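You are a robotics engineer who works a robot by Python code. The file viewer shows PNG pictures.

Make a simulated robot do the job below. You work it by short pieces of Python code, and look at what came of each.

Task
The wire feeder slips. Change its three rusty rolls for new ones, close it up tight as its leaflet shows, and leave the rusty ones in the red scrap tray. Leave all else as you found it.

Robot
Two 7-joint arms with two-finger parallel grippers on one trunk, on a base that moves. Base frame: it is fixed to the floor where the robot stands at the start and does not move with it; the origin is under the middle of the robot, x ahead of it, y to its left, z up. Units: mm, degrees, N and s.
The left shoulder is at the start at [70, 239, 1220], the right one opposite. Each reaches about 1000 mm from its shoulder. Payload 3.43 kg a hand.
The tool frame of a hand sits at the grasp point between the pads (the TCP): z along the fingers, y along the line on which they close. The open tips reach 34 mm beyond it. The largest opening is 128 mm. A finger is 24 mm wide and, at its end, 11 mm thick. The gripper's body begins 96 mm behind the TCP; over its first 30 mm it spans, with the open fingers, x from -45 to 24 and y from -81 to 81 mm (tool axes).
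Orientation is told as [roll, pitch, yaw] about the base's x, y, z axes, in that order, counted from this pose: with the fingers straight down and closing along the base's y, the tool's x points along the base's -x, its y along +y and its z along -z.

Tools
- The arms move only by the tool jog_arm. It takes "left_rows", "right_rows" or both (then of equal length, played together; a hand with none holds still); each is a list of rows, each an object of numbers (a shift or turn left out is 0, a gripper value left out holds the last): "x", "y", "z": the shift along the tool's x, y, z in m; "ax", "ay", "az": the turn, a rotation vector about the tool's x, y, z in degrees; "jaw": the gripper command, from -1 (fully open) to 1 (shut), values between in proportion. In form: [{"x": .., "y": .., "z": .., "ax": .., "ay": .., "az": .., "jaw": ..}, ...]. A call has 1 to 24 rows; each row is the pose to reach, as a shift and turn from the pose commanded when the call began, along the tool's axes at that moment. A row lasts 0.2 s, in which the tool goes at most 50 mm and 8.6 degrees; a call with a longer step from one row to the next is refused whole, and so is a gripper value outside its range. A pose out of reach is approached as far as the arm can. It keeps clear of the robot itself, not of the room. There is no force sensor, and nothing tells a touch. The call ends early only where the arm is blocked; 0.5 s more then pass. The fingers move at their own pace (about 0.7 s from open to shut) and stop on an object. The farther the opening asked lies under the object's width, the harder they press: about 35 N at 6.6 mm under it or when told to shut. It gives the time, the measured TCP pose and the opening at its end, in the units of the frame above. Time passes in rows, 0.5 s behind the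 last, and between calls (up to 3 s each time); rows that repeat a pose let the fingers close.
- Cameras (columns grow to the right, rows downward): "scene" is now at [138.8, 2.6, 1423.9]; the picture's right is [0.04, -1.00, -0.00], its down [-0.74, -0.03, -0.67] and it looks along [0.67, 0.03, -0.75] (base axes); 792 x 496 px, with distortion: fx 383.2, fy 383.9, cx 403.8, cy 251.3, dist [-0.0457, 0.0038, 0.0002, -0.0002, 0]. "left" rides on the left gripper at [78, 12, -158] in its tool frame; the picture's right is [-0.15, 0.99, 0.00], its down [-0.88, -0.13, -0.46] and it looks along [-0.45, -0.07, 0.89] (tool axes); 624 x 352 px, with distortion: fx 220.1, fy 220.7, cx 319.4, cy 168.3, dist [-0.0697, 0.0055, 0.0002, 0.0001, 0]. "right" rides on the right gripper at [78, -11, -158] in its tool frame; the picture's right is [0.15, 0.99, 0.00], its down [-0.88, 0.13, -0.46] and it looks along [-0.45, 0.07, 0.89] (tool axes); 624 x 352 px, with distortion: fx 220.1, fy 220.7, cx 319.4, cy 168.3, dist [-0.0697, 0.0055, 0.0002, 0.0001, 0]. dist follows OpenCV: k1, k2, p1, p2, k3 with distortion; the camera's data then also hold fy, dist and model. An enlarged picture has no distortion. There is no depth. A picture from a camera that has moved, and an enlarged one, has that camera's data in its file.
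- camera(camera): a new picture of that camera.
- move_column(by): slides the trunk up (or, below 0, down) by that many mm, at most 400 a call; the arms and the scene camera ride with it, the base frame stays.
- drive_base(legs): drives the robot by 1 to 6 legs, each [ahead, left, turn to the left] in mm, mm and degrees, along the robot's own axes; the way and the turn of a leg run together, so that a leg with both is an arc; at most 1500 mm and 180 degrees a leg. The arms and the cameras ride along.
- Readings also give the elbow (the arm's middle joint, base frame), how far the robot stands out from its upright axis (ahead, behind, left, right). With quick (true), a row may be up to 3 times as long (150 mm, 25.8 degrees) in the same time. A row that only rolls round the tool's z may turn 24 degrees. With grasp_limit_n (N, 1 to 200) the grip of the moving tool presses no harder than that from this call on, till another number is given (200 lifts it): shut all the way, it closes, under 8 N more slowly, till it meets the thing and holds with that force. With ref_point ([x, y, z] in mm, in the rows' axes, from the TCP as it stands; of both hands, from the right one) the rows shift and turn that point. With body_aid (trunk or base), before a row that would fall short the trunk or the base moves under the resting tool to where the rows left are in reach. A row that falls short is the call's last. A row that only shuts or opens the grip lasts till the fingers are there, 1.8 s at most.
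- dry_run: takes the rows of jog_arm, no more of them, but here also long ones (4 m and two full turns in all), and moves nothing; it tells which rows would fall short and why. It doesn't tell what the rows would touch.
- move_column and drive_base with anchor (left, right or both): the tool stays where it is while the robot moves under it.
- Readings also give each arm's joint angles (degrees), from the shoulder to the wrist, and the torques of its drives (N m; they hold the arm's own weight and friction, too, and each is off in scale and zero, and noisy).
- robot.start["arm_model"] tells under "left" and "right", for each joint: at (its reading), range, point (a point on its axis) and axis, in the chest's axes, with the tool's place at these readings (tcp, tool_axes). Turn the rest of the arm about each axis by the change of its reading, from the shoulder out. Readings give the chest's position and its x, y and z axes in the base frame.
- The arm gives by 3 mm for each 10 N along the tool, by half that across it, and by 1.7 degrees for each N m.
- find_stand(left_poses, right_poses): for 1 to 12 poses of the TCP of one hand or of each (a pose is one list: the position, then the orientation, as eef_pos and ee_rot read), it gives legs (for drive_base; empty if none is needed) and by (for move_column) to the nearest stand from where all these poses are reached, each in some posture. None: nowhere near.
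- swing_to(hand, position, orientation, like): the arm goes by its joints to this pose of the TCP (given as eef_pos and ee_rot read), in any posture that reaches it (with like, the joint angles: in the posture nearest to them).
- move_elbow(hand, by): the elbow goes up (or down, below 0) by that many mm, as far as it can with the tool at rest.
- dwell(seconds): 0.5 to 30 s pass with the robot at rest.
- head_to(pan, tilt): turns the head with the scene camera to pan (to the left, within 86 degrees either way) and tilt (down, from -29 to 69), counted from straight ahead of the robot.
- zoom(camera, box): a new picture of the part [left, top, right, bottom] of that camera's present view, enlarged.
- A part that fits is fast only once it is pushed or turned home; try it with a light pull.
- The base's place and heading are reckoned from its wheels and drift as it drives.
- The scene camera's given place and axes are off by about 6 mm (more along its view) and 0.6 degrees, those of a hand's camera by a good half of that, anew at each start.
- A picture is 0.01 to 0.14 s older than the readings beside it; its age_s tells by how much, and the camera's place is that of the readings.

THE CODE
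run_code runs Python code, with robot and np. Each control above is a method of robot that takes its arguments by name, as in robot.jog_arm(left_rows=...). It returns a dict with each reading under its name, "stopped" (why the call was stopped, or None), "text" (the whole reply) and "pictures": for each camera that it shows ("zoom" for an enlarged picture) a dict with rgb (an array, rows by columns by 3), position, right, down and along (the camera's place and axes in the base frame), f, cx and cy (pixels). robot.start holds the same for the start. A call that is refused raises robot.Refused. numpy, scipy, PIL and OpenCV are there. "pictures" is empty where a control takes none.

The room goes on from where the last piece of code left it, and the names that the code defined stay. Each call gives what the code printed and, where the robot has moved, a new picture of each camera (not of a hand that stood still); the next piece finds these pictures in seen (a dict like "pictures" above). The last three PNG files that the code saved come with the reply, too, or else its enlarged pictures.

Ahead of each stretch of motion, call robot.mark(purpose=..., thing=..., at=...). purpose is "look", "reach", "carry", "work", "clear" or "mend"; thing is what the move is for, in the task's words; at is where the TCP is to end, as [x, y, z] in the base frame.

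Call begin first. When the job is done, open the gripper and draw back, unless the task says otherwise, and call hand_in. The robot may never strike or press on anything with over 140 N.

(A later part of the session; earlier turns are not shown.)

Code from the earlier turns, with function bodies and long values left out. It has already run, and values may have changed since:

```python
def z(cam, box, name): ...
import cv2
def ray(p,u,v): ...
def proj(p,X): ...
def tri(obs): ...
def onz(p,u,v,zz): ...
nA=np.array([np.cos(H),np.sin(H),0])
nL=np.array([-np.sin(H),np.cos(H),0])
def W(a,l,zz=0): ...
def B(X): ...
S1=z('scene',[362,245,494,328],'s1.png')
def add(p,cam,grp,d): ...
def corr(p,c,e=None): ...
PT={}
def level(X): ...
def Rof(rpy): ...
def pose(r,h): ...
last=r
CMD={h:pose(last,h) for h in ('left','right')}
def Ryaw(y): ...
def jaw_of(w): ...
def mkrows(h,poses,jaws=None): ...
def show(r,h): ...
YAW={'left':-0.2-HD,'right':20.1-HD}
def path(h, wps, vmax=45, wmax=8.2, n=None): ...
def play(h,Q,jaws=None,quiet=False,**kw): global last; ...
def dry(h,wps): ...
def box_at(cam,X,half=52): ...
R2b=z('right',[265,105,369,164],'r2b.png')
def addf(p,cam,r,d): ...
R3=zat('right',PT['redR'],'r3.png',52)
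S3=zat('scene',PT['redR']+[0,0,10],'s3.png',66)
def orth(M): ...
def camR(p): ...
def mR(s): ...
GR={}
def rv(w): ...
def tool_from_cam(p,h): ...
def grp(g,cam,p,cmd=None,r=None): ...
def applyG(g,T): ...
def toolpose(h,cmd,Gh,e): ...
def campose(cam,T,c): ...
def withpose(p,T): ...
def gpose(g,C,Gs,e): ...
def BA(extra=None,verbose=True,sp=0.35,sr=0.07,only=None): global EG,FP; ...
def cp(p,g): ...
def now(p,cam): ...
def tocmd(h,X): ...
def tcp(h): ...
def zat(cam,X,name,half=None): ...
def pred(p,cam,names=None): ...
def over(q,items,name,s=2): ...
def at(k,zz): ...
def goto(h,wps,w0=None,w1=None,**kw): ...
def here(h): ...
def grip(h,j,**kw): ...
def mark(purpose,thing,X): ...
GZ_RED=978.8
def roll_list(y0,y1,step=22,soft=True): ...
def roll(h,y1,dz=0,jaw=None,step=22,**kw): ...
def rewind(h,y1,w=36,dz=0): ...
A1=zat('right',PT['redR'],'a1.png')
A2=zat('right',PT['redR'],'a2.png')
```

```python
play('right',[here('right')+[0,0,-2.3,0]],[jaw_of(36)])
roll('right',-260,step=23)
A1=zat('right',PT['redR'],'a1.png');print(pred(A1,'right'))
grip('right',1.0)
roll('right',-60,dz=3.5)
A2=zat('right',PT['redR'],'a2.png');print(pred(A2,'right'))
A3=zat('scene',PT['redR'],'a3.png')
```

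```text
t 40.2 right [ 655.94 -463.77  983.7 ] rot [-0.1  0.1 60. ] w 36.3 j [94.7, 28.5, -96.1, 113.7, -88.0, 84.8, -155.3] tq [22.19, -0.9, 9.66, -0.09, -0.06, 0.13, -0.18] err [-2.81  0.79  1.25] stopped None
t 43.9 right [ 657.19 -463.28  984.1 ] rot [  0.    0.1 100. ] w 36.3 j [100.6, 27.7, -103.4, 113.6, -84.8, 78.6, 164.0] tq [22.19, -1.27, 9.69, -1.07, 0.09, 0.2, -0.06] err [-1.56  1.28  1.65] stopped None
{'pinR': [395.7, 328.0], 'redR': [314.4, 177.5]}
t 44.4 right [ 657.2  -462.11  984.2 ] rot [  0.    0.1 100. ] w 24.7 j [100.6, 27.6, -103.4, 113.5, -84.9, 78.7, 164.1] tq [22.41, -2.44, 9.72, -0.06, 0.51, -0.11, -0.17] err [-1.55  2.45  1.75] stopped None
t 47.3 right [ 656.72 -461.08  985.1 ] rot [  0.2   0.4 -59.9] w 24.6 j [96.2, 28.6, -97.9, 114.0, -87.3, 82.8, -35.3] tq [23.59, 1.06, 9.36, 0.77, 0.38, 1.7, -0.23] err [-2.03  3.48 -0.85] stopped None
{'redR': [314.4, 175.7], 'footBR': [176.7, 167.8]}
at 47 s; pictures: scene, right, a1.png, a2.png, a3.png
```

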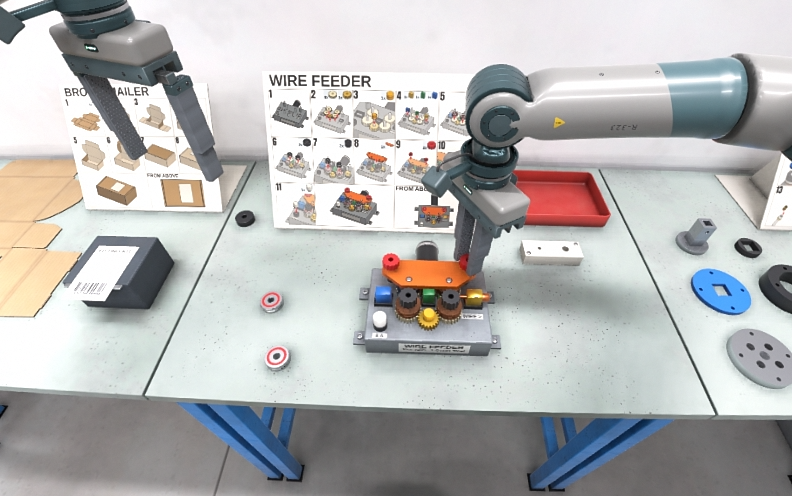

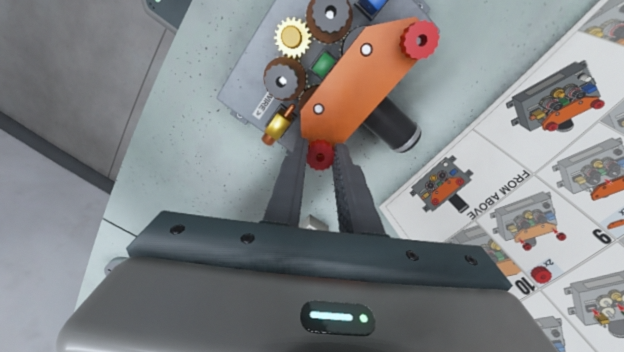

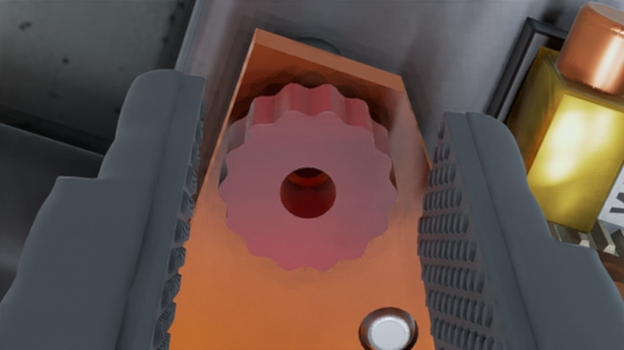

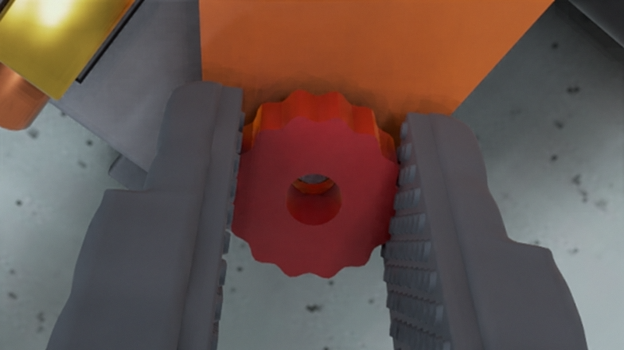

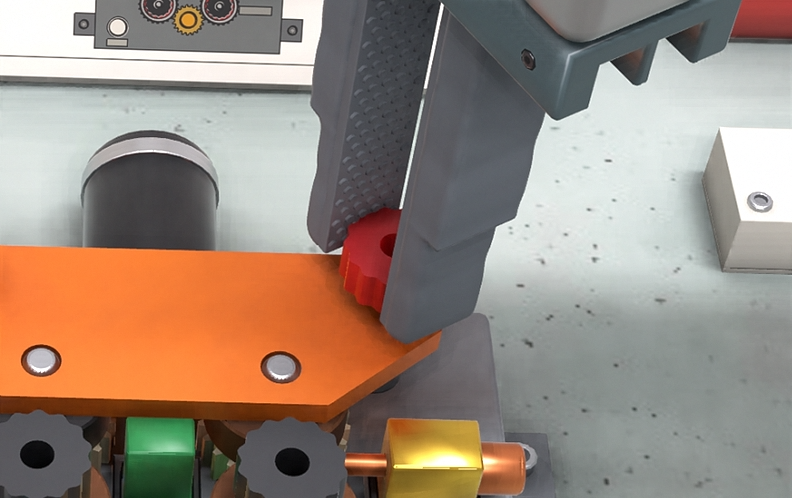

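```python
d=W(0.5,1.0,0)
play('right',[here('right')+np.r_[d+[0,0,2],0],here('right')+np.r_[d+[0,0,5],0]])
A2=zat('right',PT['redR'],'a2.png');print(pred(A2,'right'))
A3=zat('scene',PT['redR'],'a3.png')
```

```text
t 47.9 right [ 656.89 -460.93  985.1 ] rot [  0.1   0.2 -59.9] w 24.4 j [96.2, 28.3, -97.9, 113.9, -87.2, 83.0, -35.2] tq [29.05, 0.37, 14.46, -0.06, 0.41, 0.92, -0.09] err [-2.36  2.63 -5.85] stopped None
{'redR': [314.2, 174.9], 'footBR': [179.5, 170.0]}
at 48 s; pictures: scene, a2.png, a3.png
```

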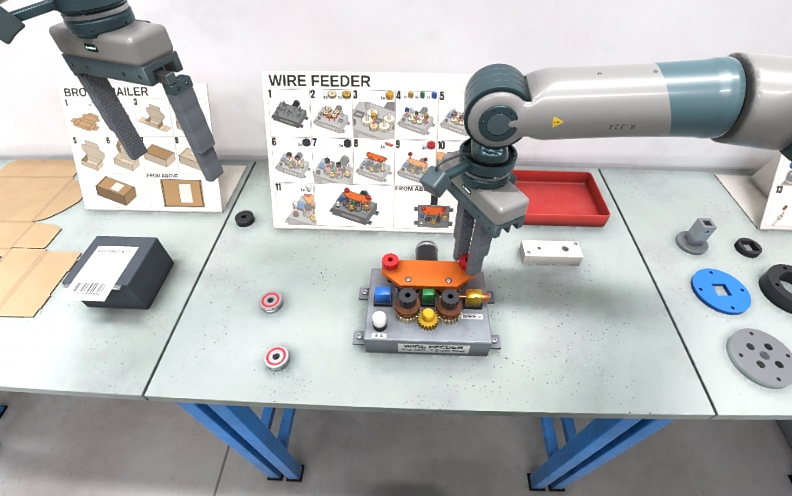

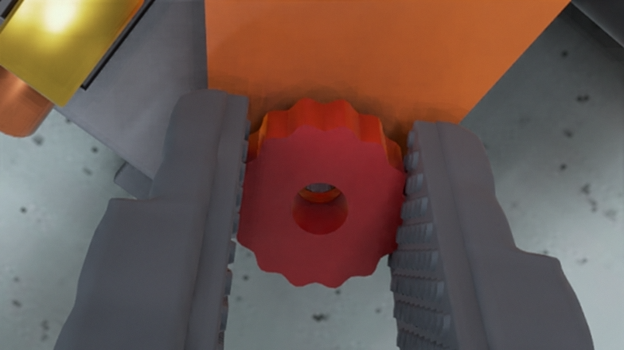

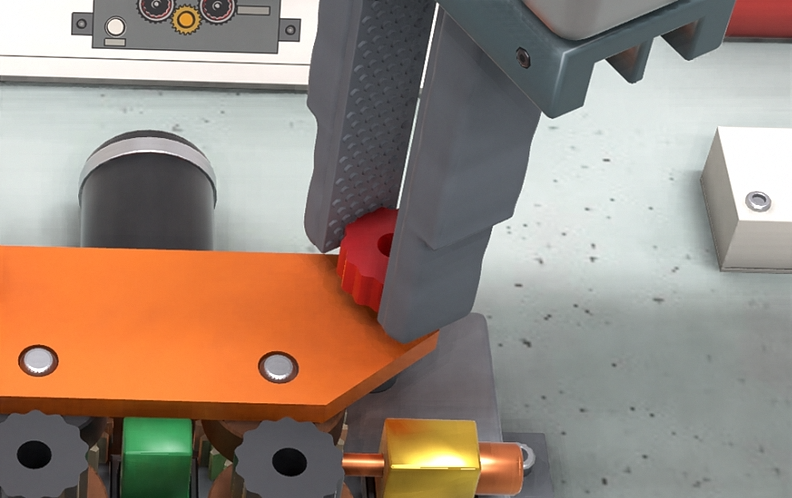

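```python
roll('right',68,dz=-2.0)
A2=zat('right',PT['redR'],'a2.png');print(pred(A2,'right'))
A5=z('right',[240,100,400,190],'a5.png')
A3=zat('scene',PT['redR'],'a3.png')
```

```text
t 49.9 right [ 658.83 -463.46  984.8 ] rot [ 0.1  0.2 68. ] w 24.8 j [94.9, 28.5, -95.7, 113.6, -87.6, 85.3, -163.3] tq [28.59, 0.15, 14.46, -2.1, -0.98, 0.18, -0.16] err [-0.42  0.1  -4.15] stopped None
{'pinR': [488.6, 261.6], 'redR': [309.8, 176.2]}
at 50 s; pictures: scene, right, a2.png, a5.png, a3.png
```

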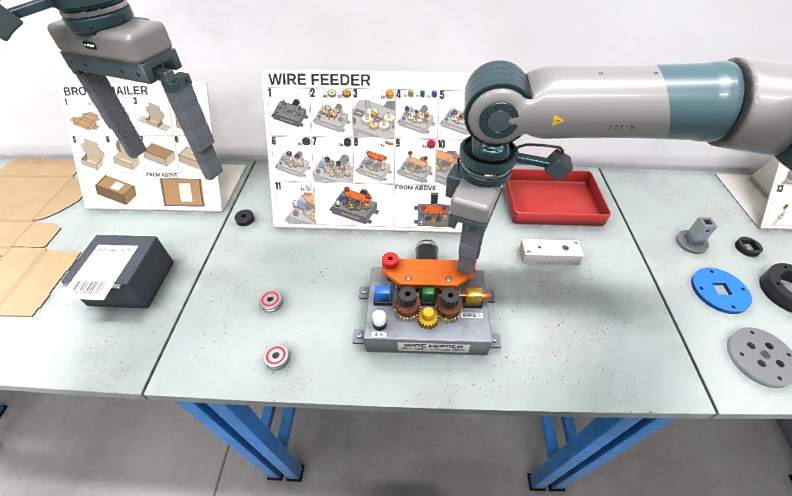

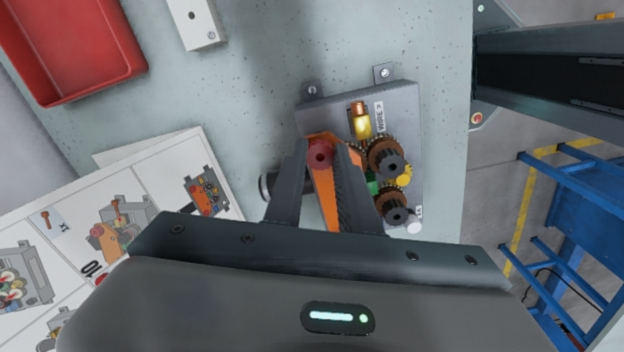

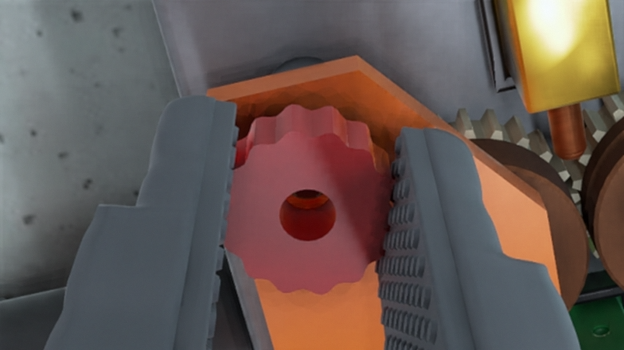

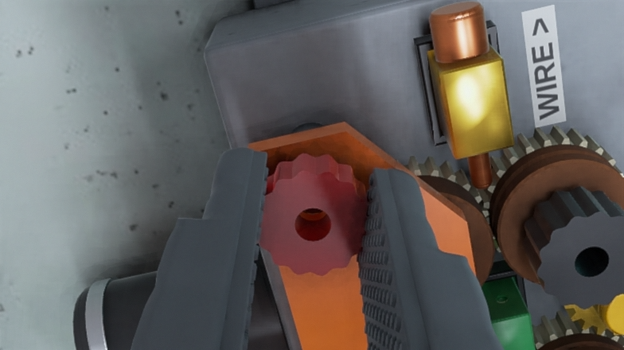

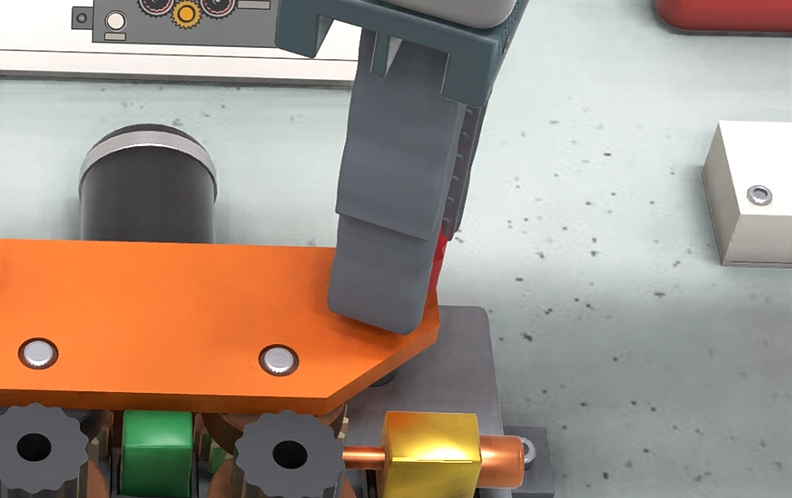

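```python
play('right',[here('right')+[0,0,-5,0]],[jaw_of(36)])
roll('right',-180,step=23)
A1=zat('right',PT['redR'],'a1.png');print(pred(A1,'right'))
A3=z('scene',[372,235,504,318],'a3.png');print(pred(A3,'scene'))
A4=z('scene',[445,245,490,273],'a4.png')
```

```text
t 50.8 right [ 657.03 -462.26  984.7 ] rot [-0.2  0.  68. ] w 35.7 j [94.8, 28.5, -95.7, 113.6, -87.9, 85.2, -163.4] tq [22.22, -0.22, 8.97, 0.06, -0.15, 0.13, -0.16] err [-2.22  1.3   0.75] stopped None
t 53.9 right [ 656.17 -460.56  985.2 ] rot [   0.1   -0.1 -179.8] w 35.7 j [98.9, 27.8, -100.6, 113.4, -85.4, 81.0, 84.3] tq [22.73, -1.29, 9.59, -0.87, -0.14, 0.19, -0.11] err [-3.08  3.01  1.25] stopped None
{'pinR': [115.1, 246.7], 'redR': [309.0, 174.7], 'footBR': [520.3, 50.9]}
{'blackL': [213.4, 350.7], 'blackR': [469.0, 358.3], 'blueBL': [21.3, 300.1], 'blueFL': [15.7, 345.1], 'blueFR': [108.0, 346.2], 'pinL': [217.8, 256.3], 'pinR': [458.2, 262.7], 'redL': [108.9, 138.7], 'redR': [571.9, 150.9], 'white': [41.9, 478.4], 'yellow': [337.6, 457.4], 'footBR': [697.1, 353.3]}
at 54 s; pictures: scene, right, a1.png, a3.png, a4.png
```

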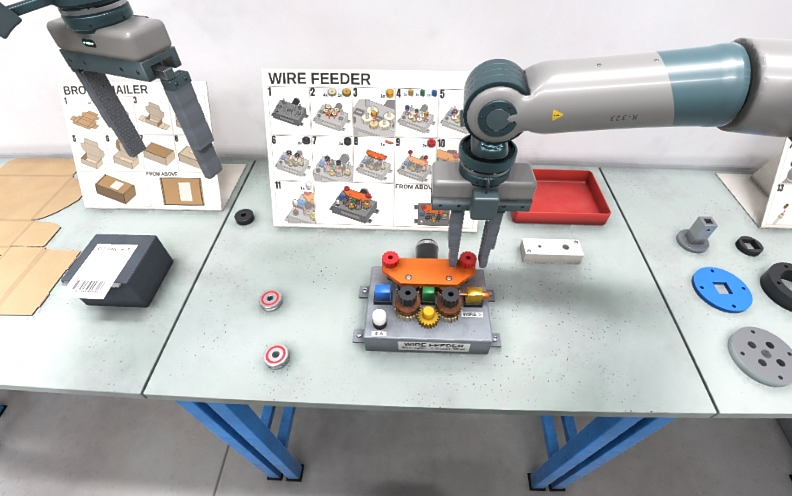

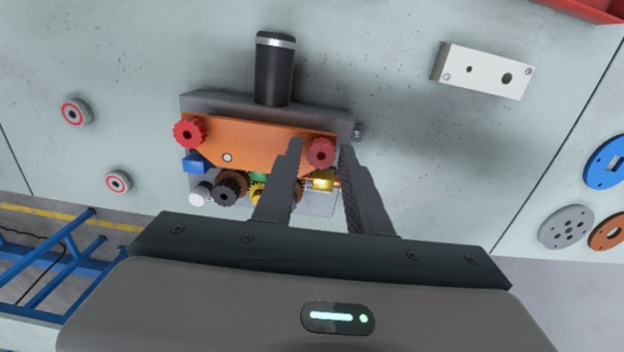

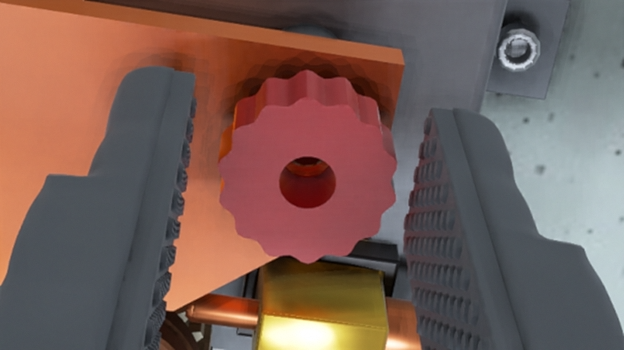

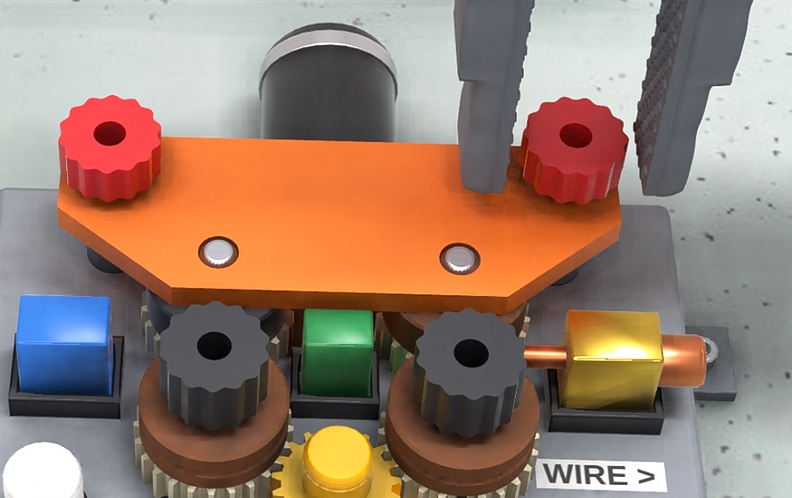

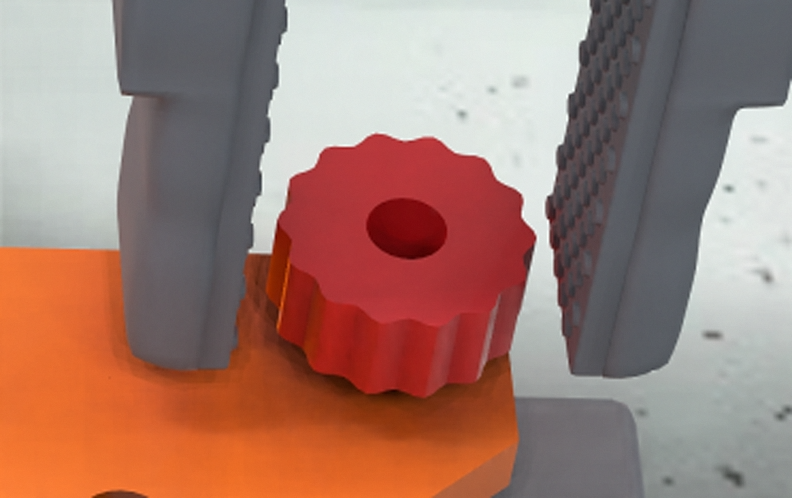

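```python
roll('right',-262,dz=-2.5,step=23)
grip('right',1.0)
roll('right',68,dz=4)
A2=zat('right',PT['redR'],'a2.png');print(pred(A2,'right'))
A3=z('scene',[372,235,504,318],'a3.png')
```

```text
t 55.5 right [ 658.22 -461.95  982.  ] rot [-0.2  0.  97.9] w 35.7 j [100.4, 27.7, -103.1, 113.6, -85.1, 78.7, 166.4] tq [22.3, -1.45, 9.21, -1.28, -0.02, 0.1, -0.11] err [-1.04  1.61  0.55] stopped None
t 56.0 right [ 658.27 -462.08  981.9 ] rot [-0.1  0.  97.7] w 26.1 j [100.4, 27.7, -103.1, 113.7, -85.1, 78.7, 166.5] tq [22.4, -0.71, 9.34, 0.32, 0.46, 0.22, -0.12] err [-0.98  1.48  0.45] stopped None
t 59.9 right [ 658.09 -462.01  986.1 ] rot [-0.2  0.  67.9] w 26.1 j [94.9, 28.4, -95.8, 113.7, -87.9, 85.1, -163.1] tq [22.97, -0.35, 9.43, -0.37, -0.06, 0.19, -0.24] err [-1.16  1.55  0.65] stopped None
{'pinR': [489.8, 260.5], 'redR': [309.9, 175.4]}
at 60 s; pictures: scene, right, a2.png, a3.png
```

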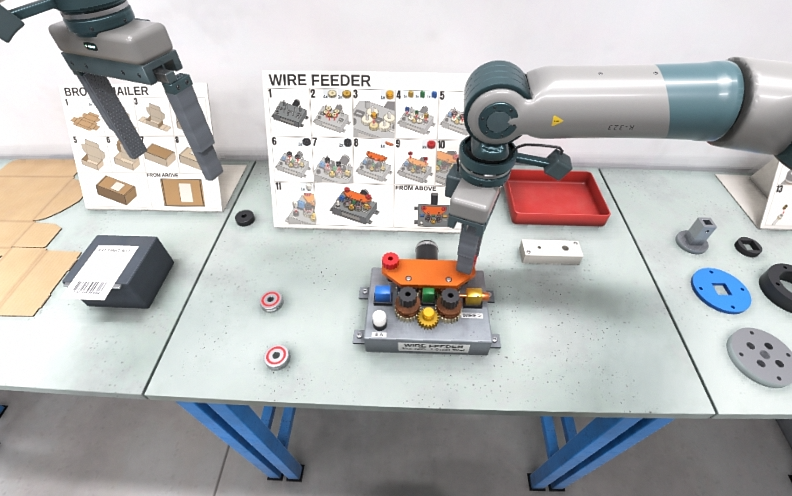

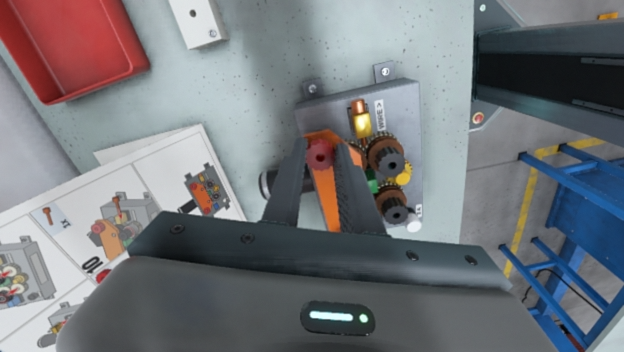

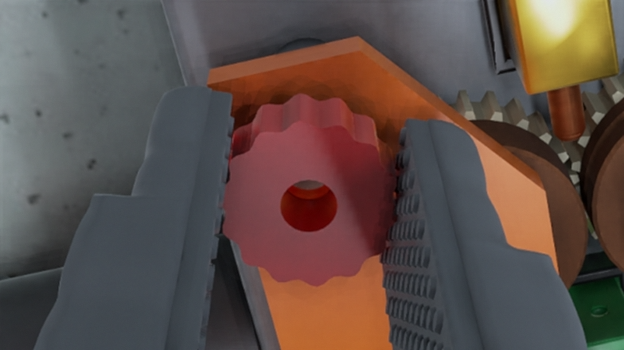

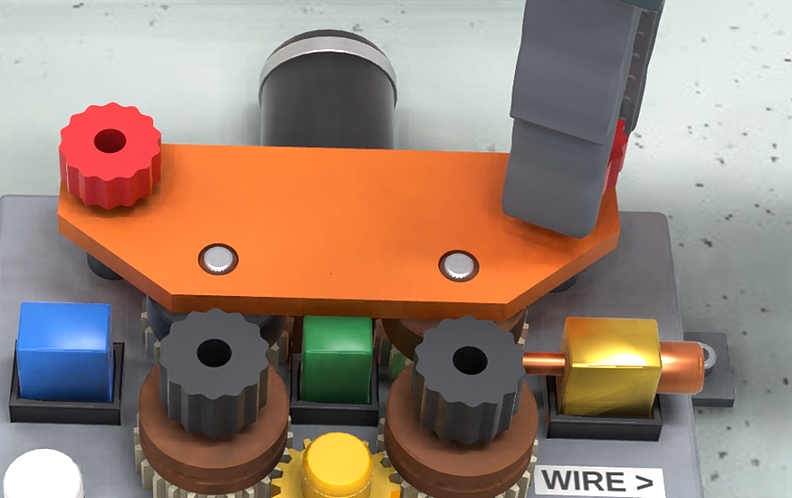

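```python
def projN(q,Xs):
    d=Xs-q['position'];w=d@q['along'];return q['cx']+q['f']*(d@q['right'])/w,q['cy']+q['f']*(d@q['down'])/w
def ortho(q,a0,a1,l0,l1,zz,res=0.25):
    A,L=np.meshgrid(np.arange(a1,a0,-res),np.arange(l1,l0,-res),indexing='ij')
    Xs=A[...,None]*nA+L[...,None]*nL+np.array([0,0,zz])
    u,v=projN(q,Xs)
    return cv2.remap(q['rgb'],u.astype(np.float32),v.astype(np.float32),cv2.INTER_CUBIC)
def hp(im):
    g=im.astype(np.float32).mean(2);return cv2.GaussianBlur(g,(0,0),1.5)-cv2.GaussianBlur(g,(0,0),10)
qa,qb,qc=cp(R3,'r3'),cp(S3,'s3'),cp(R2b,'r2')
for zz in range(852,870):
    a_,b_=hp(ortho(qa,615,665,-545,-522,zz)),hp(ortho(qb,615,665,-545,-522,zz))
    c_,d_=hp(ortho(qc,680,725,-530,-480,zz)),hp(ortho(qb,680,725,-530,-480,zz))
    print(zz,round(float(np.corrcoef(a_.ravel(),b_.ravel())[0,1]),2),round(float(np.corrcoef(c_.ravel(),d_.ravel())[0,1]),2))
```

```text
852 0.02 -0.06
853 0.03 -0.05
854 0.03 -0.02
855 0.03 0.03
856 0.02 0.1
857 0.04 0.16
858 0.04 0.15
859 -0.0 0.08
860 -0.03 0.02
861 0.0 -0.01
862 0.03 -0.02
863 0.02 -0.0
864 -0.0 0.02
865 -0.01 0.03
866 -0.02 0.04
867 -0.02 0.02
868 -0.02 -0.03
869 -0.03 -0.06
at 60 s; pictures: none, as the robot has not moved
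```

```python
A6=z('right',[230,10,390,100],'a6.png');A7=z('scene',[470,235,640,340],'a7.png')
qa,qb=now(A6,'right'),now(A7,'scene')
for zz in range(850,868):
    a_,b_=hp(ortho(qa,570,710,-590,-530,zz)),hp(ortho(qb,570,710,-590,-530,zz))
    m=cv2.matchTemplate(a_,b_[30:-30,30:-30],cv2.TM_CCOEFF_NORMED);mx=cv2.minMaxLoc(m)
    print(zz,round(mx[1],2),(np.array(mx[3])-30)*0.25)
print(pred(A6,'right'),pred(A7,'scene'))
```

```text
850 0.68 [-4.   3.8]
851 0.65 [-3.8  3. ]
852 0.62 [-3.5  2.5]
853 0.59 [-3.2  1.8]
854 0.57 [-3.  1.]
855 0.54 [-2.5  0.5]
856 0.52 [-2.2 -0.2]
857 0.5 [-2. -1.]
858 0.47 [-1.8 -1.5]
859 0.45 [-1.5 -2.2]
860 0.42 [-1.2 -3. ]
861 0.4 [-0.8 -3.5]
862 0.38 [-0.5 -4.2]
863 0.36 [-0.2 -5. ]
864 0.35 [ 0.  -5.5]
865 0.33 [ 0.2 -6.2]
866 0.31 [ 0.5 -6.8]
867 0.3 [ 0.8 -7.5]
{'footBR': [324.4, 304.4]} {'footBR': [83.7, 275.6]}
at 60 s; pictures: a6.png, a7.png
```

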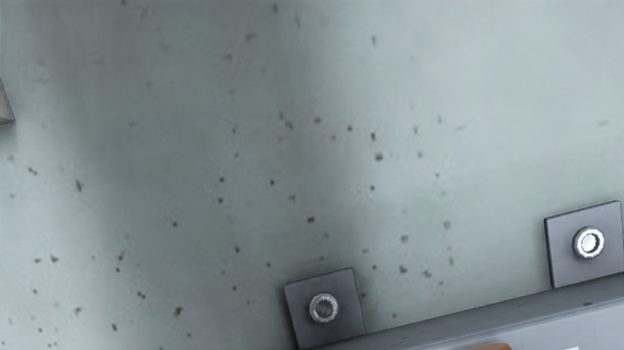

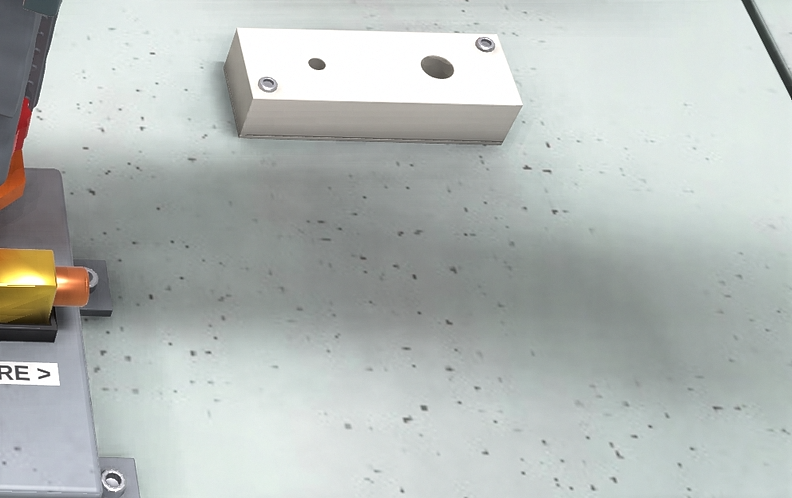

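```python
TZ=857.3
PARK={'redR':W(592,-575),'redL':W(592,-635),'blackR':W(527,-575),'blackL':W(527,-635)}
PZ_RED=TZ+16.4+22.6
T=PARK['redR']
mark('carry','right red nut',T+[0,0,PZ_RED])
p=tcp('right')
goto('right',[(p+[0,0,8],68),(p+[0,0,26],62),(T*0.6+np.r_[p[:2],0]*0.4+[0,0,1005],35),(T+[0,0,960],10),(T+[0,0,PZ_RED+14],-8),(T+[0,0,PZ_RED+3],-12),(T+[0,0,PZ_RED],-12)],vmax=30)
A2=zat('right',T+[0,0,TZ+16],'a2.png')
A3=zat('scene',T+[0,0,TZ+16],'a3.png')
A4=zat('scene',PT['redR'],'a4.png')
```

```text
t 62.9 right [ 591.39 -575.73  898.5 ] rot [ -0.2  -0.2 -12.1] w 26.1 j [87.3, 45.4, -101.9, 128.4, -100.5, 80.6, -83.9] tq [16.1, -0.79, 6.68, 1.41, -0.21, -0.14, -0.08] err [-2.06  1.47  3.54] stopped None
at 63 s; pictures: scene, right, a2.png, a3.png, a4.png
```

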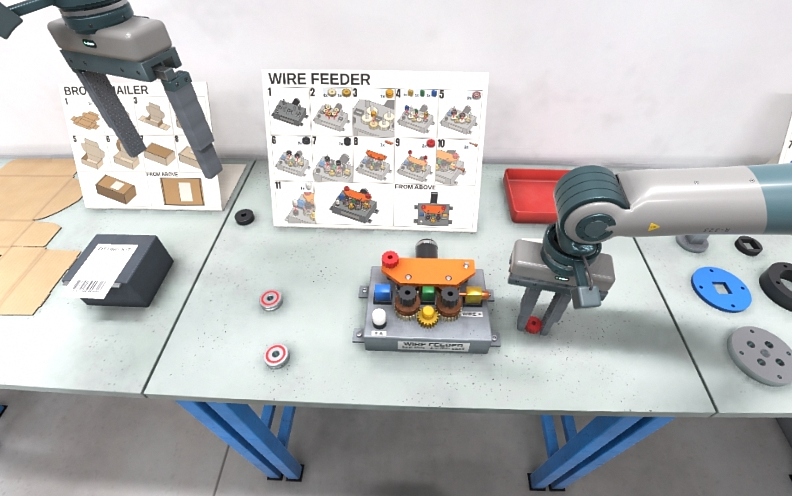

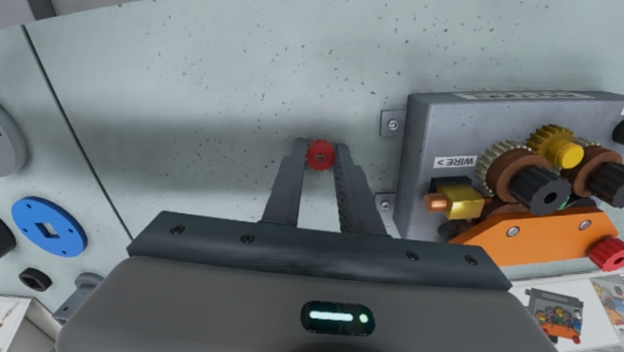

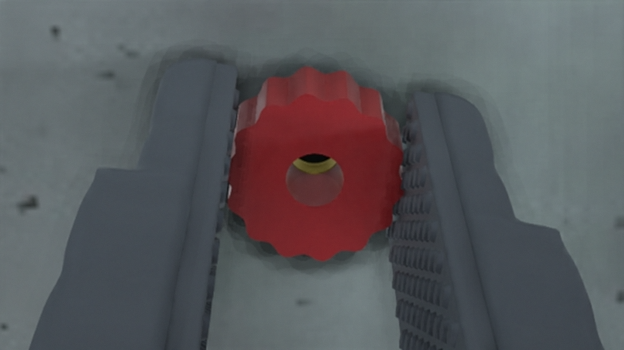

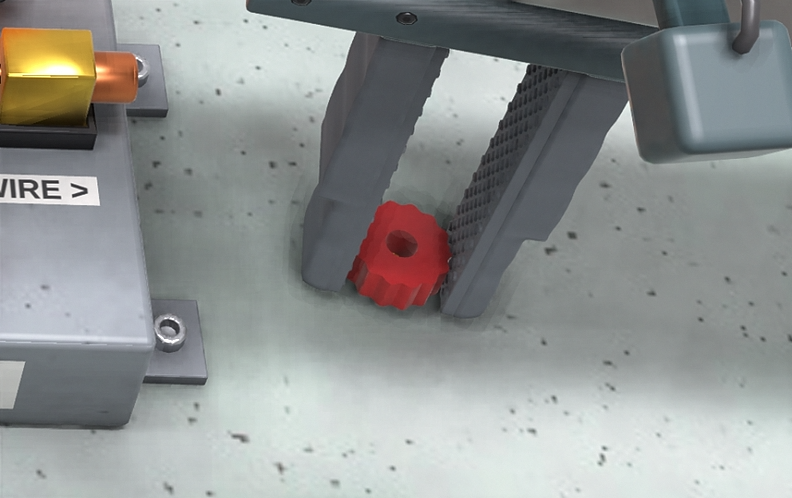

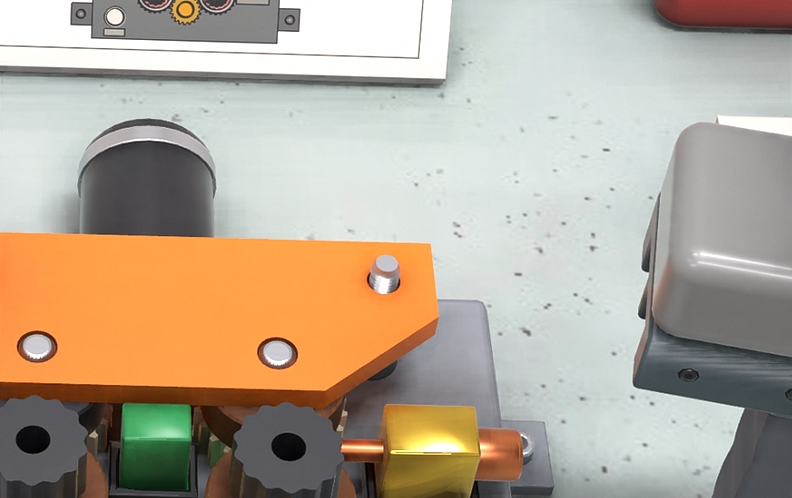

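```python
def goto2(h,wps,pre=None,w=None,**kw):
    # optional first row that opens the fingers, then a flowing path
    pk={k:kw.pop(k) for k in ('vmax','wmax','n') if k in kw}
    Q=path(h,[(tocmd(h,p),y) for p,y in wps],**pk);J=[None]*len(Q)
    if w is not None: J=[jaw_of(x) for x in np.linspace(pre if pre is not None else w,w,len(Q))]
    if pre is not None: Q=[here(h)]+Q;J=[jaw_of(pre)]+J
    return play(h,Q,J,**kw)
mark('clear','right red nut',T+[0,0,PZ_RED])
grip('right',jaw_of(38))
mark('reach','left red nut',at('redL',GZ_RED))
goto2('right',[(T+[0,0,925],-16),(T+[0,0,985]+W(10,15),-35),(W(625,-500,1020),-60),(W(655,-365,1020),-100),(at('redL',1006),-112),(at('redL',GZ_RED+6),-120),(at('redL',GZ_RED),-120)],vmax=35)
A1=zat('right',PT['redL'],'a1.png');print(pred(A1,'right'))
A3=zat('scene',T+[0,0,TZ+16],'a3.png')
```

```text
t 63.7 right [ 591.99 -575.85  894.7 ] rot [  0.3   0.  -12.1] w 38.2 j [87.0, 45.6, -101.9, 128.4, -100.7, 80.1, -84.0] tq [18.6, 0.22, 8.86, 1.09, -0.03, 0.12, -0.18] err [-1.47  1.36 -0.26] stopped None
t 67.5 right [ 659.08 -338.27  977.3 ] rot [   0.     0.  -120.3] w 38.2 j [95.8, 11.8, -98.0, 102.8, -86.1, 82.0, 30.4] tq [22.82, 0.8, 9.69, 0.23, -0.17, 0.09, -0.16] err [-0.96  1.75  0.38] stopped None
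{'blueBL': [45.7, 84.0], 'blueFR': [25.9, 238.8], 'pinL': [232.0, 329.2], 'redL': [309.1, 173.9]}
at 67 s; pictures: scene, right, a1.png, a3.png
```

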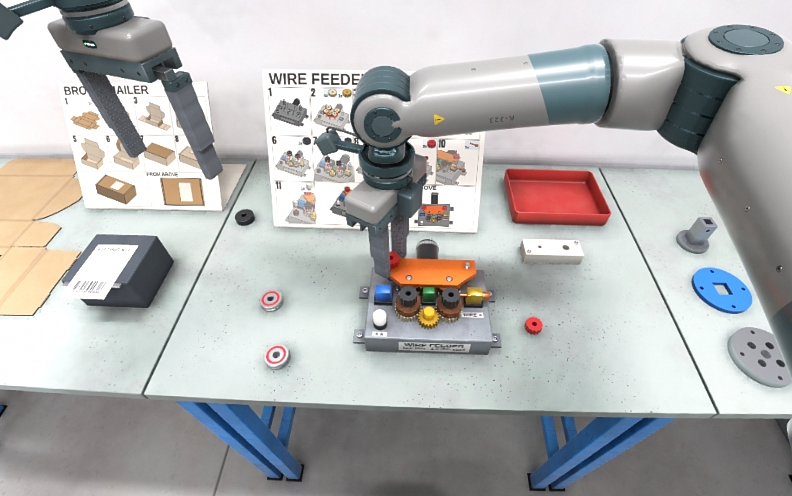

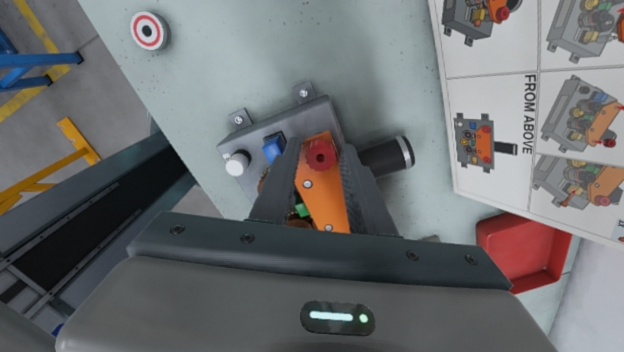

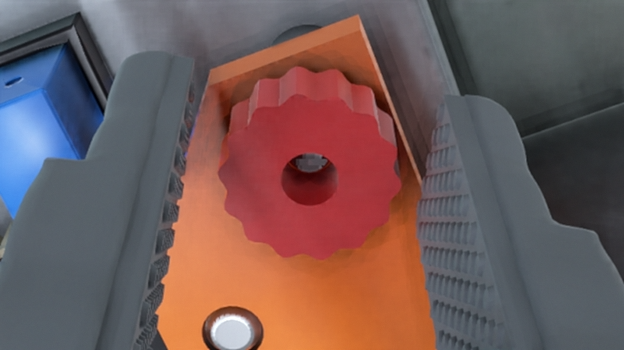

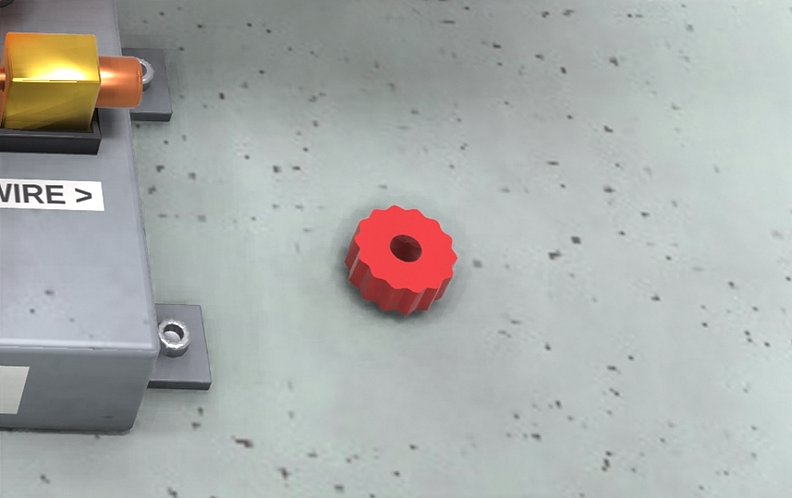

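```python
PZ_RED+=2
def ylim(h):
    j7=last[h+'_joint angles'][6];y=YAW[h]
    return (y-(166-j7),y+j7+164) if h=='right' else (y-(j7+165),y+165-j7)
def regrip(h,y1,w=36,dz=0):
    p=CMD[h][0];y0=YAW[h];ys=roll_list(y0,y1,23.5)
    Q=[np.r_[p,y0]]+[np.r_[p+[0,0,dz*(y-y0)/(y1-y0)],y] for y in ys]
    Q.append(Q[-1].copy())
    return play(h,Q,[jaw_of(w)]*(len(Q)-1)+[1.0],quiet=True)
mark('work','left red nut',at('redL',GZ_RED+6))
grip('right',1.0)
tot=0
lo,hi=ylim('right');tot+=hi-YAW['right'];roll('right',hi,dz=0.7)
for k in range(3):
    lo,hi=ylim('right');regrip('right',lo);lo,hi=ylim('right');tot+=hi-YAW['right'];r=roll('right',hi,dz=1.15,step=23.5)
    if r['stopped']: break
print(tot)
lo,hi=ylim('right');regrip('right',lo);y=YAW['right']+(1470-tot);r=roll('right',y,dz=4,step=23.5)
A2=zat('right',PT['redL'],'a2.png');print(pred(A2,'right'))
A3=z('scene',[362,235,494,318],'a3.png')
```

```text
t 68.1 right [ 658.82 -338.39  977.1 ] rot [  -0.1    0.  -120.3] w 25.3 j [95.8, 11.8, -97.9, 102.7, -86.1, 82.0, 30.3] tq [24.45, 0.12, 10.14, -1.11, -0.37, 0.28, -0.11] err [-1.21  1.63  0.18] stopped None
t 70.8 right [ 659.78 -338.1   977.4 ] rot [-0.2  0.  74.5] w 25.2 j [93.2, 12.1, -94.9, 103.0, -88.4, 85.0, -163.9] tq [23.85, 1.42, 9.65, 1.08, 0.55, 1.06, -0.2] err [-0.26  1.92 -0.22] stopped None
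t 79.2 right [ 658.24 -338.81  979.1 ] rot [ 0.1  0.1 73.9] w 26.2 j [93.5, 12.0, -94.4, 102.8, -87.8, 85.7, -163.4] tq [25.33, -0.06, 11.0, 1.05, 0.28, 0.22, -0.19] err [-1.8   1.21  0.33] stopped None
t 88.1 right [ 658.1  -338.33  979.8 ] rot [ 0.1  0.  73.6] w 25.4 j [92.5, 12.0, -94.0, 102.7, -88.5, 86.1, -163.4] tq [25.83, 0.31, 11.35, -0.34, -0.16, 0.16, -0.12] err [-1.94  1.69 -0.12] stopped None
t 96.6 right [ 659.5  -338.85  983.7 ] rot [ 0.   0.2 74.2] w 24.7 j [92.7, 12.0, -93.7, 102.7, -88.3, 86.5, -163.8] tq [24.77, -0.24, 10.88, -0.83, -0.12, 0.38, -0.2] err [-0.53  1.17  2.63] stopped None
1183.0
t 105.0 right [ 657.6  -339.11  986.5 ] rot [ 0.1  0.2 31.6] w 26.3 j [93.1, 12.0, -93.1, 102.7, -87.7, 86.9, -121.2] tq [23.51, -0.28, 9.63, -0.7, -0.02, 0.11, -0.15] err [-2.44  0.91  1.43] stopped None
{'blueBL': [559.7, 42.0], 'footBL': [475.1, 143.2], 'redL': [314.0, 176.5]}
at 105 s; pictures: scene, right, a2.png, a3.png
```

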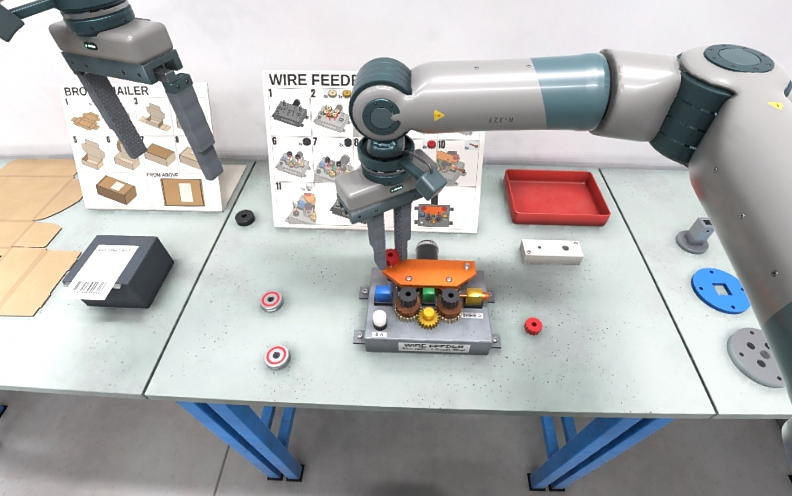

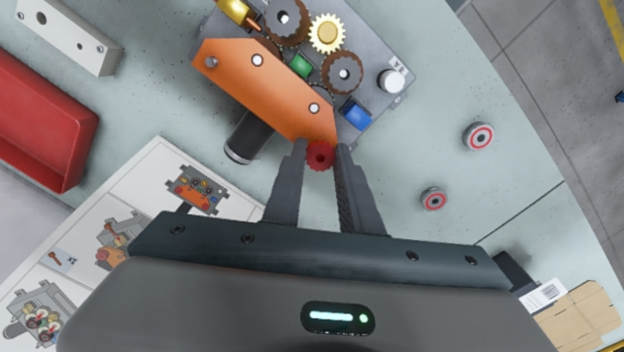

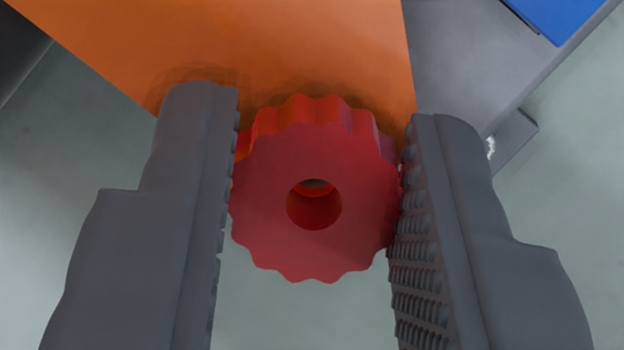

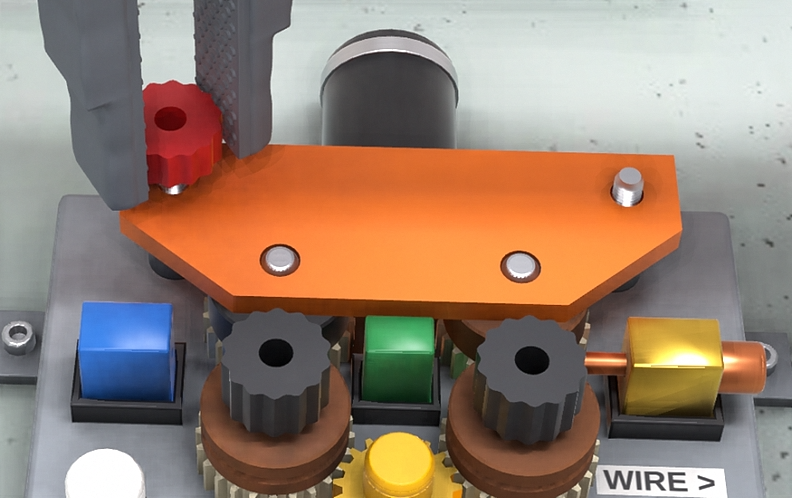

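```python
S4=A3;grp('s4','scene',S4);GR['s4']['loose']=8
R4=z('right',[190,25,330,104],'r4.png');grp('r4','right',R4)
R4b=z('right',[410,115,530,215],'r4b.png')
R4c=z('right',[275,10,410,120],'r4c.png')
print(pred(R4,'right'),pred(R4c,'right'))
```

```text
{'pinR': [306.6, 159.9], 'redR': [76.0, 161.8], 'yellow': [600.7, 39.8], 'footBR': [77.4, 21.9]} {'blackL': [316.1, 209.0], 'blackR': [124.5, 21.6], 'blueFR': [347.4, 300.3], 'pinL': [222.6, 312.2], 'pinR': [47.6, 161.7], 'white': [468.6, 231.4], 'yellow': [264.7, 73.0]}
at 105 s; pictures: r4.png, r4b.png, r4c.png
```

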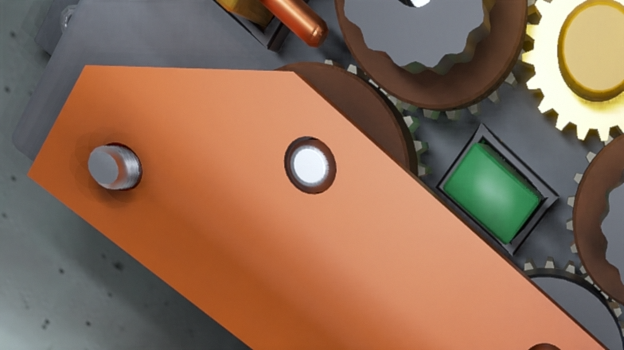

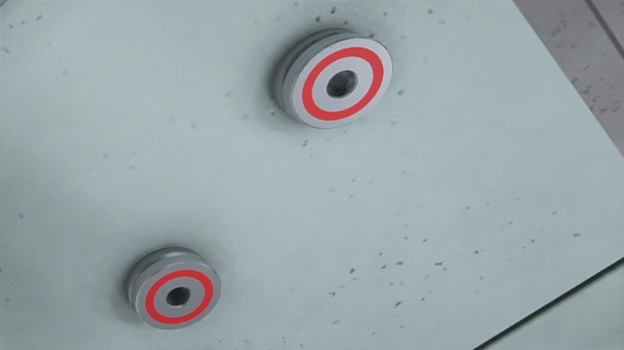

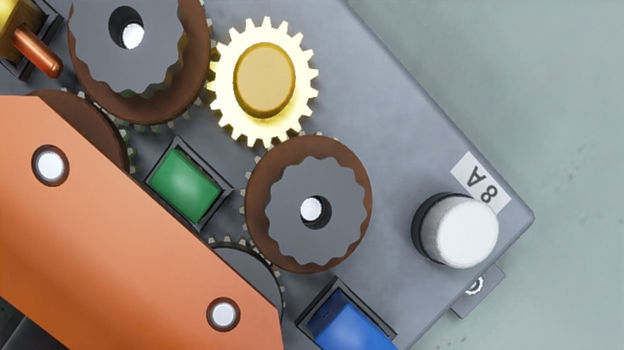

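```python
S4b=z('scene',[225,280,357,375],'s4b.png')
L4=z('left',[195,40,299,115],'l4.png')
L4b=z('left',[320,130,424,189],'l4b.png')
S4c=z('scene',[200,180,332,263],'s4c.png')
add(S4,'scene','s4',dict(pinL=(279.5,259),pinR=(520,265.5),blackL=(276,352.5),blackR=(532,360),footBL=(18,335),studR=(629.5,176),brBR=(675,155.5),brMR=(682,231),brFR=(571,305),brFL=(234,297),brML=(120,209),
   blueBL=(85,302),blueBR=(174,304),greenBL=(366,316.5),greenBR=(435,318),greenFL=(363.5,349),greenFR=(435,351),goldBL=(627,318),goldBR=(719,320),goldFL=(629,364),goldFR=(723,366)))
add(R4,'right','r4',dict(pinR=(310,165),studR=(104,165),brBR=(27.5,174),brMR=(84,65.5),brFR=(295,71),greenFR=(481,141),greenBR=(442,186),greenFL=(543,197),greenBL=(506,243)))
add(R4c,'right','r4',dict(pinR=(50,165.5),pinL=(223.5,315),blackL=(316,212),blackR=(126,28),white=(470,232),yellow=(267,77.5)))
add(R4b,'right','r4',dict(roll2=(343,84),roll1=(178.5,296)))
add(S1,'scene','s1',dict(brML=(115.5,152),brFL=(229,233),brFR=(566,242),brMR=(678,164)))
add(R3,'right','r3',dict(brBR=(387,72)))
BA(level)
print(pred(S4b,'scene'),pred(L4,'left'))
```

```text
code16:74: RuntimeWarning: invalid value encountered in sqrt
  sd=np.sqrt(np.diag(np.linalg.inv(s.jac.T@s.jac)));Cs,Gsd,Es,Xs,Fs=un(sd)
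scene [-2.64  2.33 -7.45 -0.64  0.19  0.37] +- [0.    nan  nan 0.06 0.04 0.14]
left [ 1.51 -0.28  2.24 -0.13  0.28  0.21] +- [0.62 0.74 0.73 0.19 0.15 0.08]
right [-1.02 -2.1  -2.81  0.1  -0.03 -0.07] +- [0.32 0.52 0.71 0.12 0.08 0.07]
G {'left': array([ 0.17,  0.83, -1.25,  0.01,  0.03,  0.02]), 'right': array([-2.26,  1.23,  1.81,  0.12,  0.14,  0.13])} F [11.62  0.74  0.02] [0.08 0.13 0.64]
l1 [ 0.    0.01 -0.02  0.01  0.    0.  ]
r1 [ 0.21 -0.12 -0.23 -0.03 -0.04 -0.03]
r2 [ 0.17  0.57 -0.13  0.07 -0.02 -0.05]
r3 [-0.49 -0.33  0.44 -0.05  0.03  0.06]
r4 [0. 0. 0. 0. 0. 0.]
s1 [-0.04 -0.09  0.04 -0.03  0.   -0.02]
s2 [-0.07  0.03 -0.06  0.01  0.04  0.01]
s3 [ 0.09  0.06  0.02  0.02 -0.03  0.  ]
s4 [0. 0. 0. 0. 0. 0.]
blackL [ 591.86 -367.54  953.17] +- [0.39 0.4  0.95]
blackR [ 591.29 -431.72  953.14] +- [0.41 0.4  0.96]
blueBL [ 619.85 -315.89  934.5 ] +- [0.57 0.57 1.22]
blueBR [ 260.06 -371.68 1429.1 ] +- [ nan 0.01 0.87]
blueFL [ 605.38 -315.53  934.34] +- [0.58 0.59 1.23]
blueFR [ 604.38 -339.86  936.22] +- [0.44 0.45 1.08]
brBR [ 671.5  -476.75  937.95] +- [0.61 0.49 1.21]
brFL [ 260.06 -371.68 1429.1 ] +- [0.06  nan 0.54]
brFR [ 619.81 -444.37  937.58] +- [0.95 0.49 1.57]
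brML [ 260.06 -371.68 1429.1 ] +- [ nan  nan 0.33]
brMR [ 646.39 -476.7   937.28] +- [0.68 0.47 1.47]
footBL [ 656.83 -289.78  867.56] +- [0.68 0.54 1.32]
footBR [ 654.94 -510.39  866.89] +- [0.49 0.51 1.48]
goldBR [ 260.06 -371.68 1429.1 ] +- [0.11  nan 0.85]
goldFR [ 260.06 -371.68 1429.1 ] +- [0.13  nan 0.84]
greenBL [ 617.86 -391.07  932.84] +- [0.59 0.5  1.35]
greenBR [ 617.87 -409.13  932.69] +- [0.75 0.55 1.46]
greenFL [ 605.23 -390.2   936.01] +- [0.46 0.42 1.14]
greenFR [ 605.39 -408.2   935.53] +- [0.98 0.54 1.69]
pinL [ 631.8  -367.94  939.84] +- [0.4  0.4  0.99]
pinR [ 631.3  -432.13  939.91] +- [0.43 0.41 1.  ]
redL [ 658.18 -337.89  956.4 ] +- [0.42 0.41 0.97]
redR [ 657.17 -462.43  956.45] +- [0.4  0.41 0.97]
studR [ 658.08 -462.83  944.45] +- [0.8  0.49 1.48]
white [ 566.03 -325.11  932.79] +- [0.43 0.45 1.01]
yellow [ 575.17 -399.55  931.27] +- [0.43 0.44 1.05]
rms 335.39704238229143 [('s1', 'blueBR', [-1662.8, -866.4]), ('s1', 'goldFR', [-2212.8, -927.4]), ('s1', 'goldBR', [-2208.8, -881.4]), ('s4', 'pinL', [-1.6, -2.4]), ('s4', 'pinR', [-1.7, -2.5]), ('s4', 'blackL', [-2.5, -1.5]), ('s4', 'blackR', [-2.9, -1.4]), ('s4', 'footBL', [-1.5, -4.3]), ('s4', 'brBR', [-3.9, -0.2]), ('s4', 'brMR', [-2.9, -3.0]), ('s4', 'brFR', [-4.9, -0.8]), ('s4', 'brFL', [-2.5, -2.0]), ('s4', 'brML', [-2.2, 1.5]), ('s4', 'blueBL', [-3.6, -1.6]), ('s4', 'blueBR', [-2.5, -1.0]), ('s4', 'greenBL', [-2.3, -0.2]), ('s4', 'greenBR', [-3.3, 0.1]), ('s4', 'greenFL', [-2.5, -0.5]), ('s4', 'greenFR', [-5.1, -0.4]), ('r4', 'pinR', [-3.4, -5.1]), ('r4', 'studR', [-3.0, -1.1]), ('r4', 'brBR', [-2.3, -3.4]), ('r4', 'brMR', [-2.9, -1.1]), ('r4', 'brFR', [-6.2, -3.9]), ('r4', 'greenFR', [-5.1, -4.7]), ('r4', 'greenBR', [-3.3, -2.9]), ('r4', 'greenBL', [-2.1, -2.1]), ('r4', 'pinR', [-2.4, -3.8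]), ('r4', 'pinL', [-0.9, -2.8]), ('r4', 'blackL', [0.1, -3.0]), ('r4', 'blackR', [-1.5, -6.4]), ('r4', 'yellow', [-2.3, -4.5]), ('s1', 'brML', [-1609.3, -776.4]), ('s1', 'brFL', [-1722.8, -857.4]), ('s1', 'brMR', [-0.5, 3.3]), ('r3', 'brBR', [2.3, -4.8])]
fing [-0.36  0.66 -0.95 -0.58 -0.8  -0.29 -0.22  1.06  0.05  0.15 -0.26 -0.69
 -0.34  0.16  0.55  0.28 -0.08  0.32 -0.22 -0.71  0.77  0.11  0.34 -0.61]
{'footBL': [783.0, 52.6]} {}
at 105 s; pictures: l4.png, l4b.png, s4c.png
```

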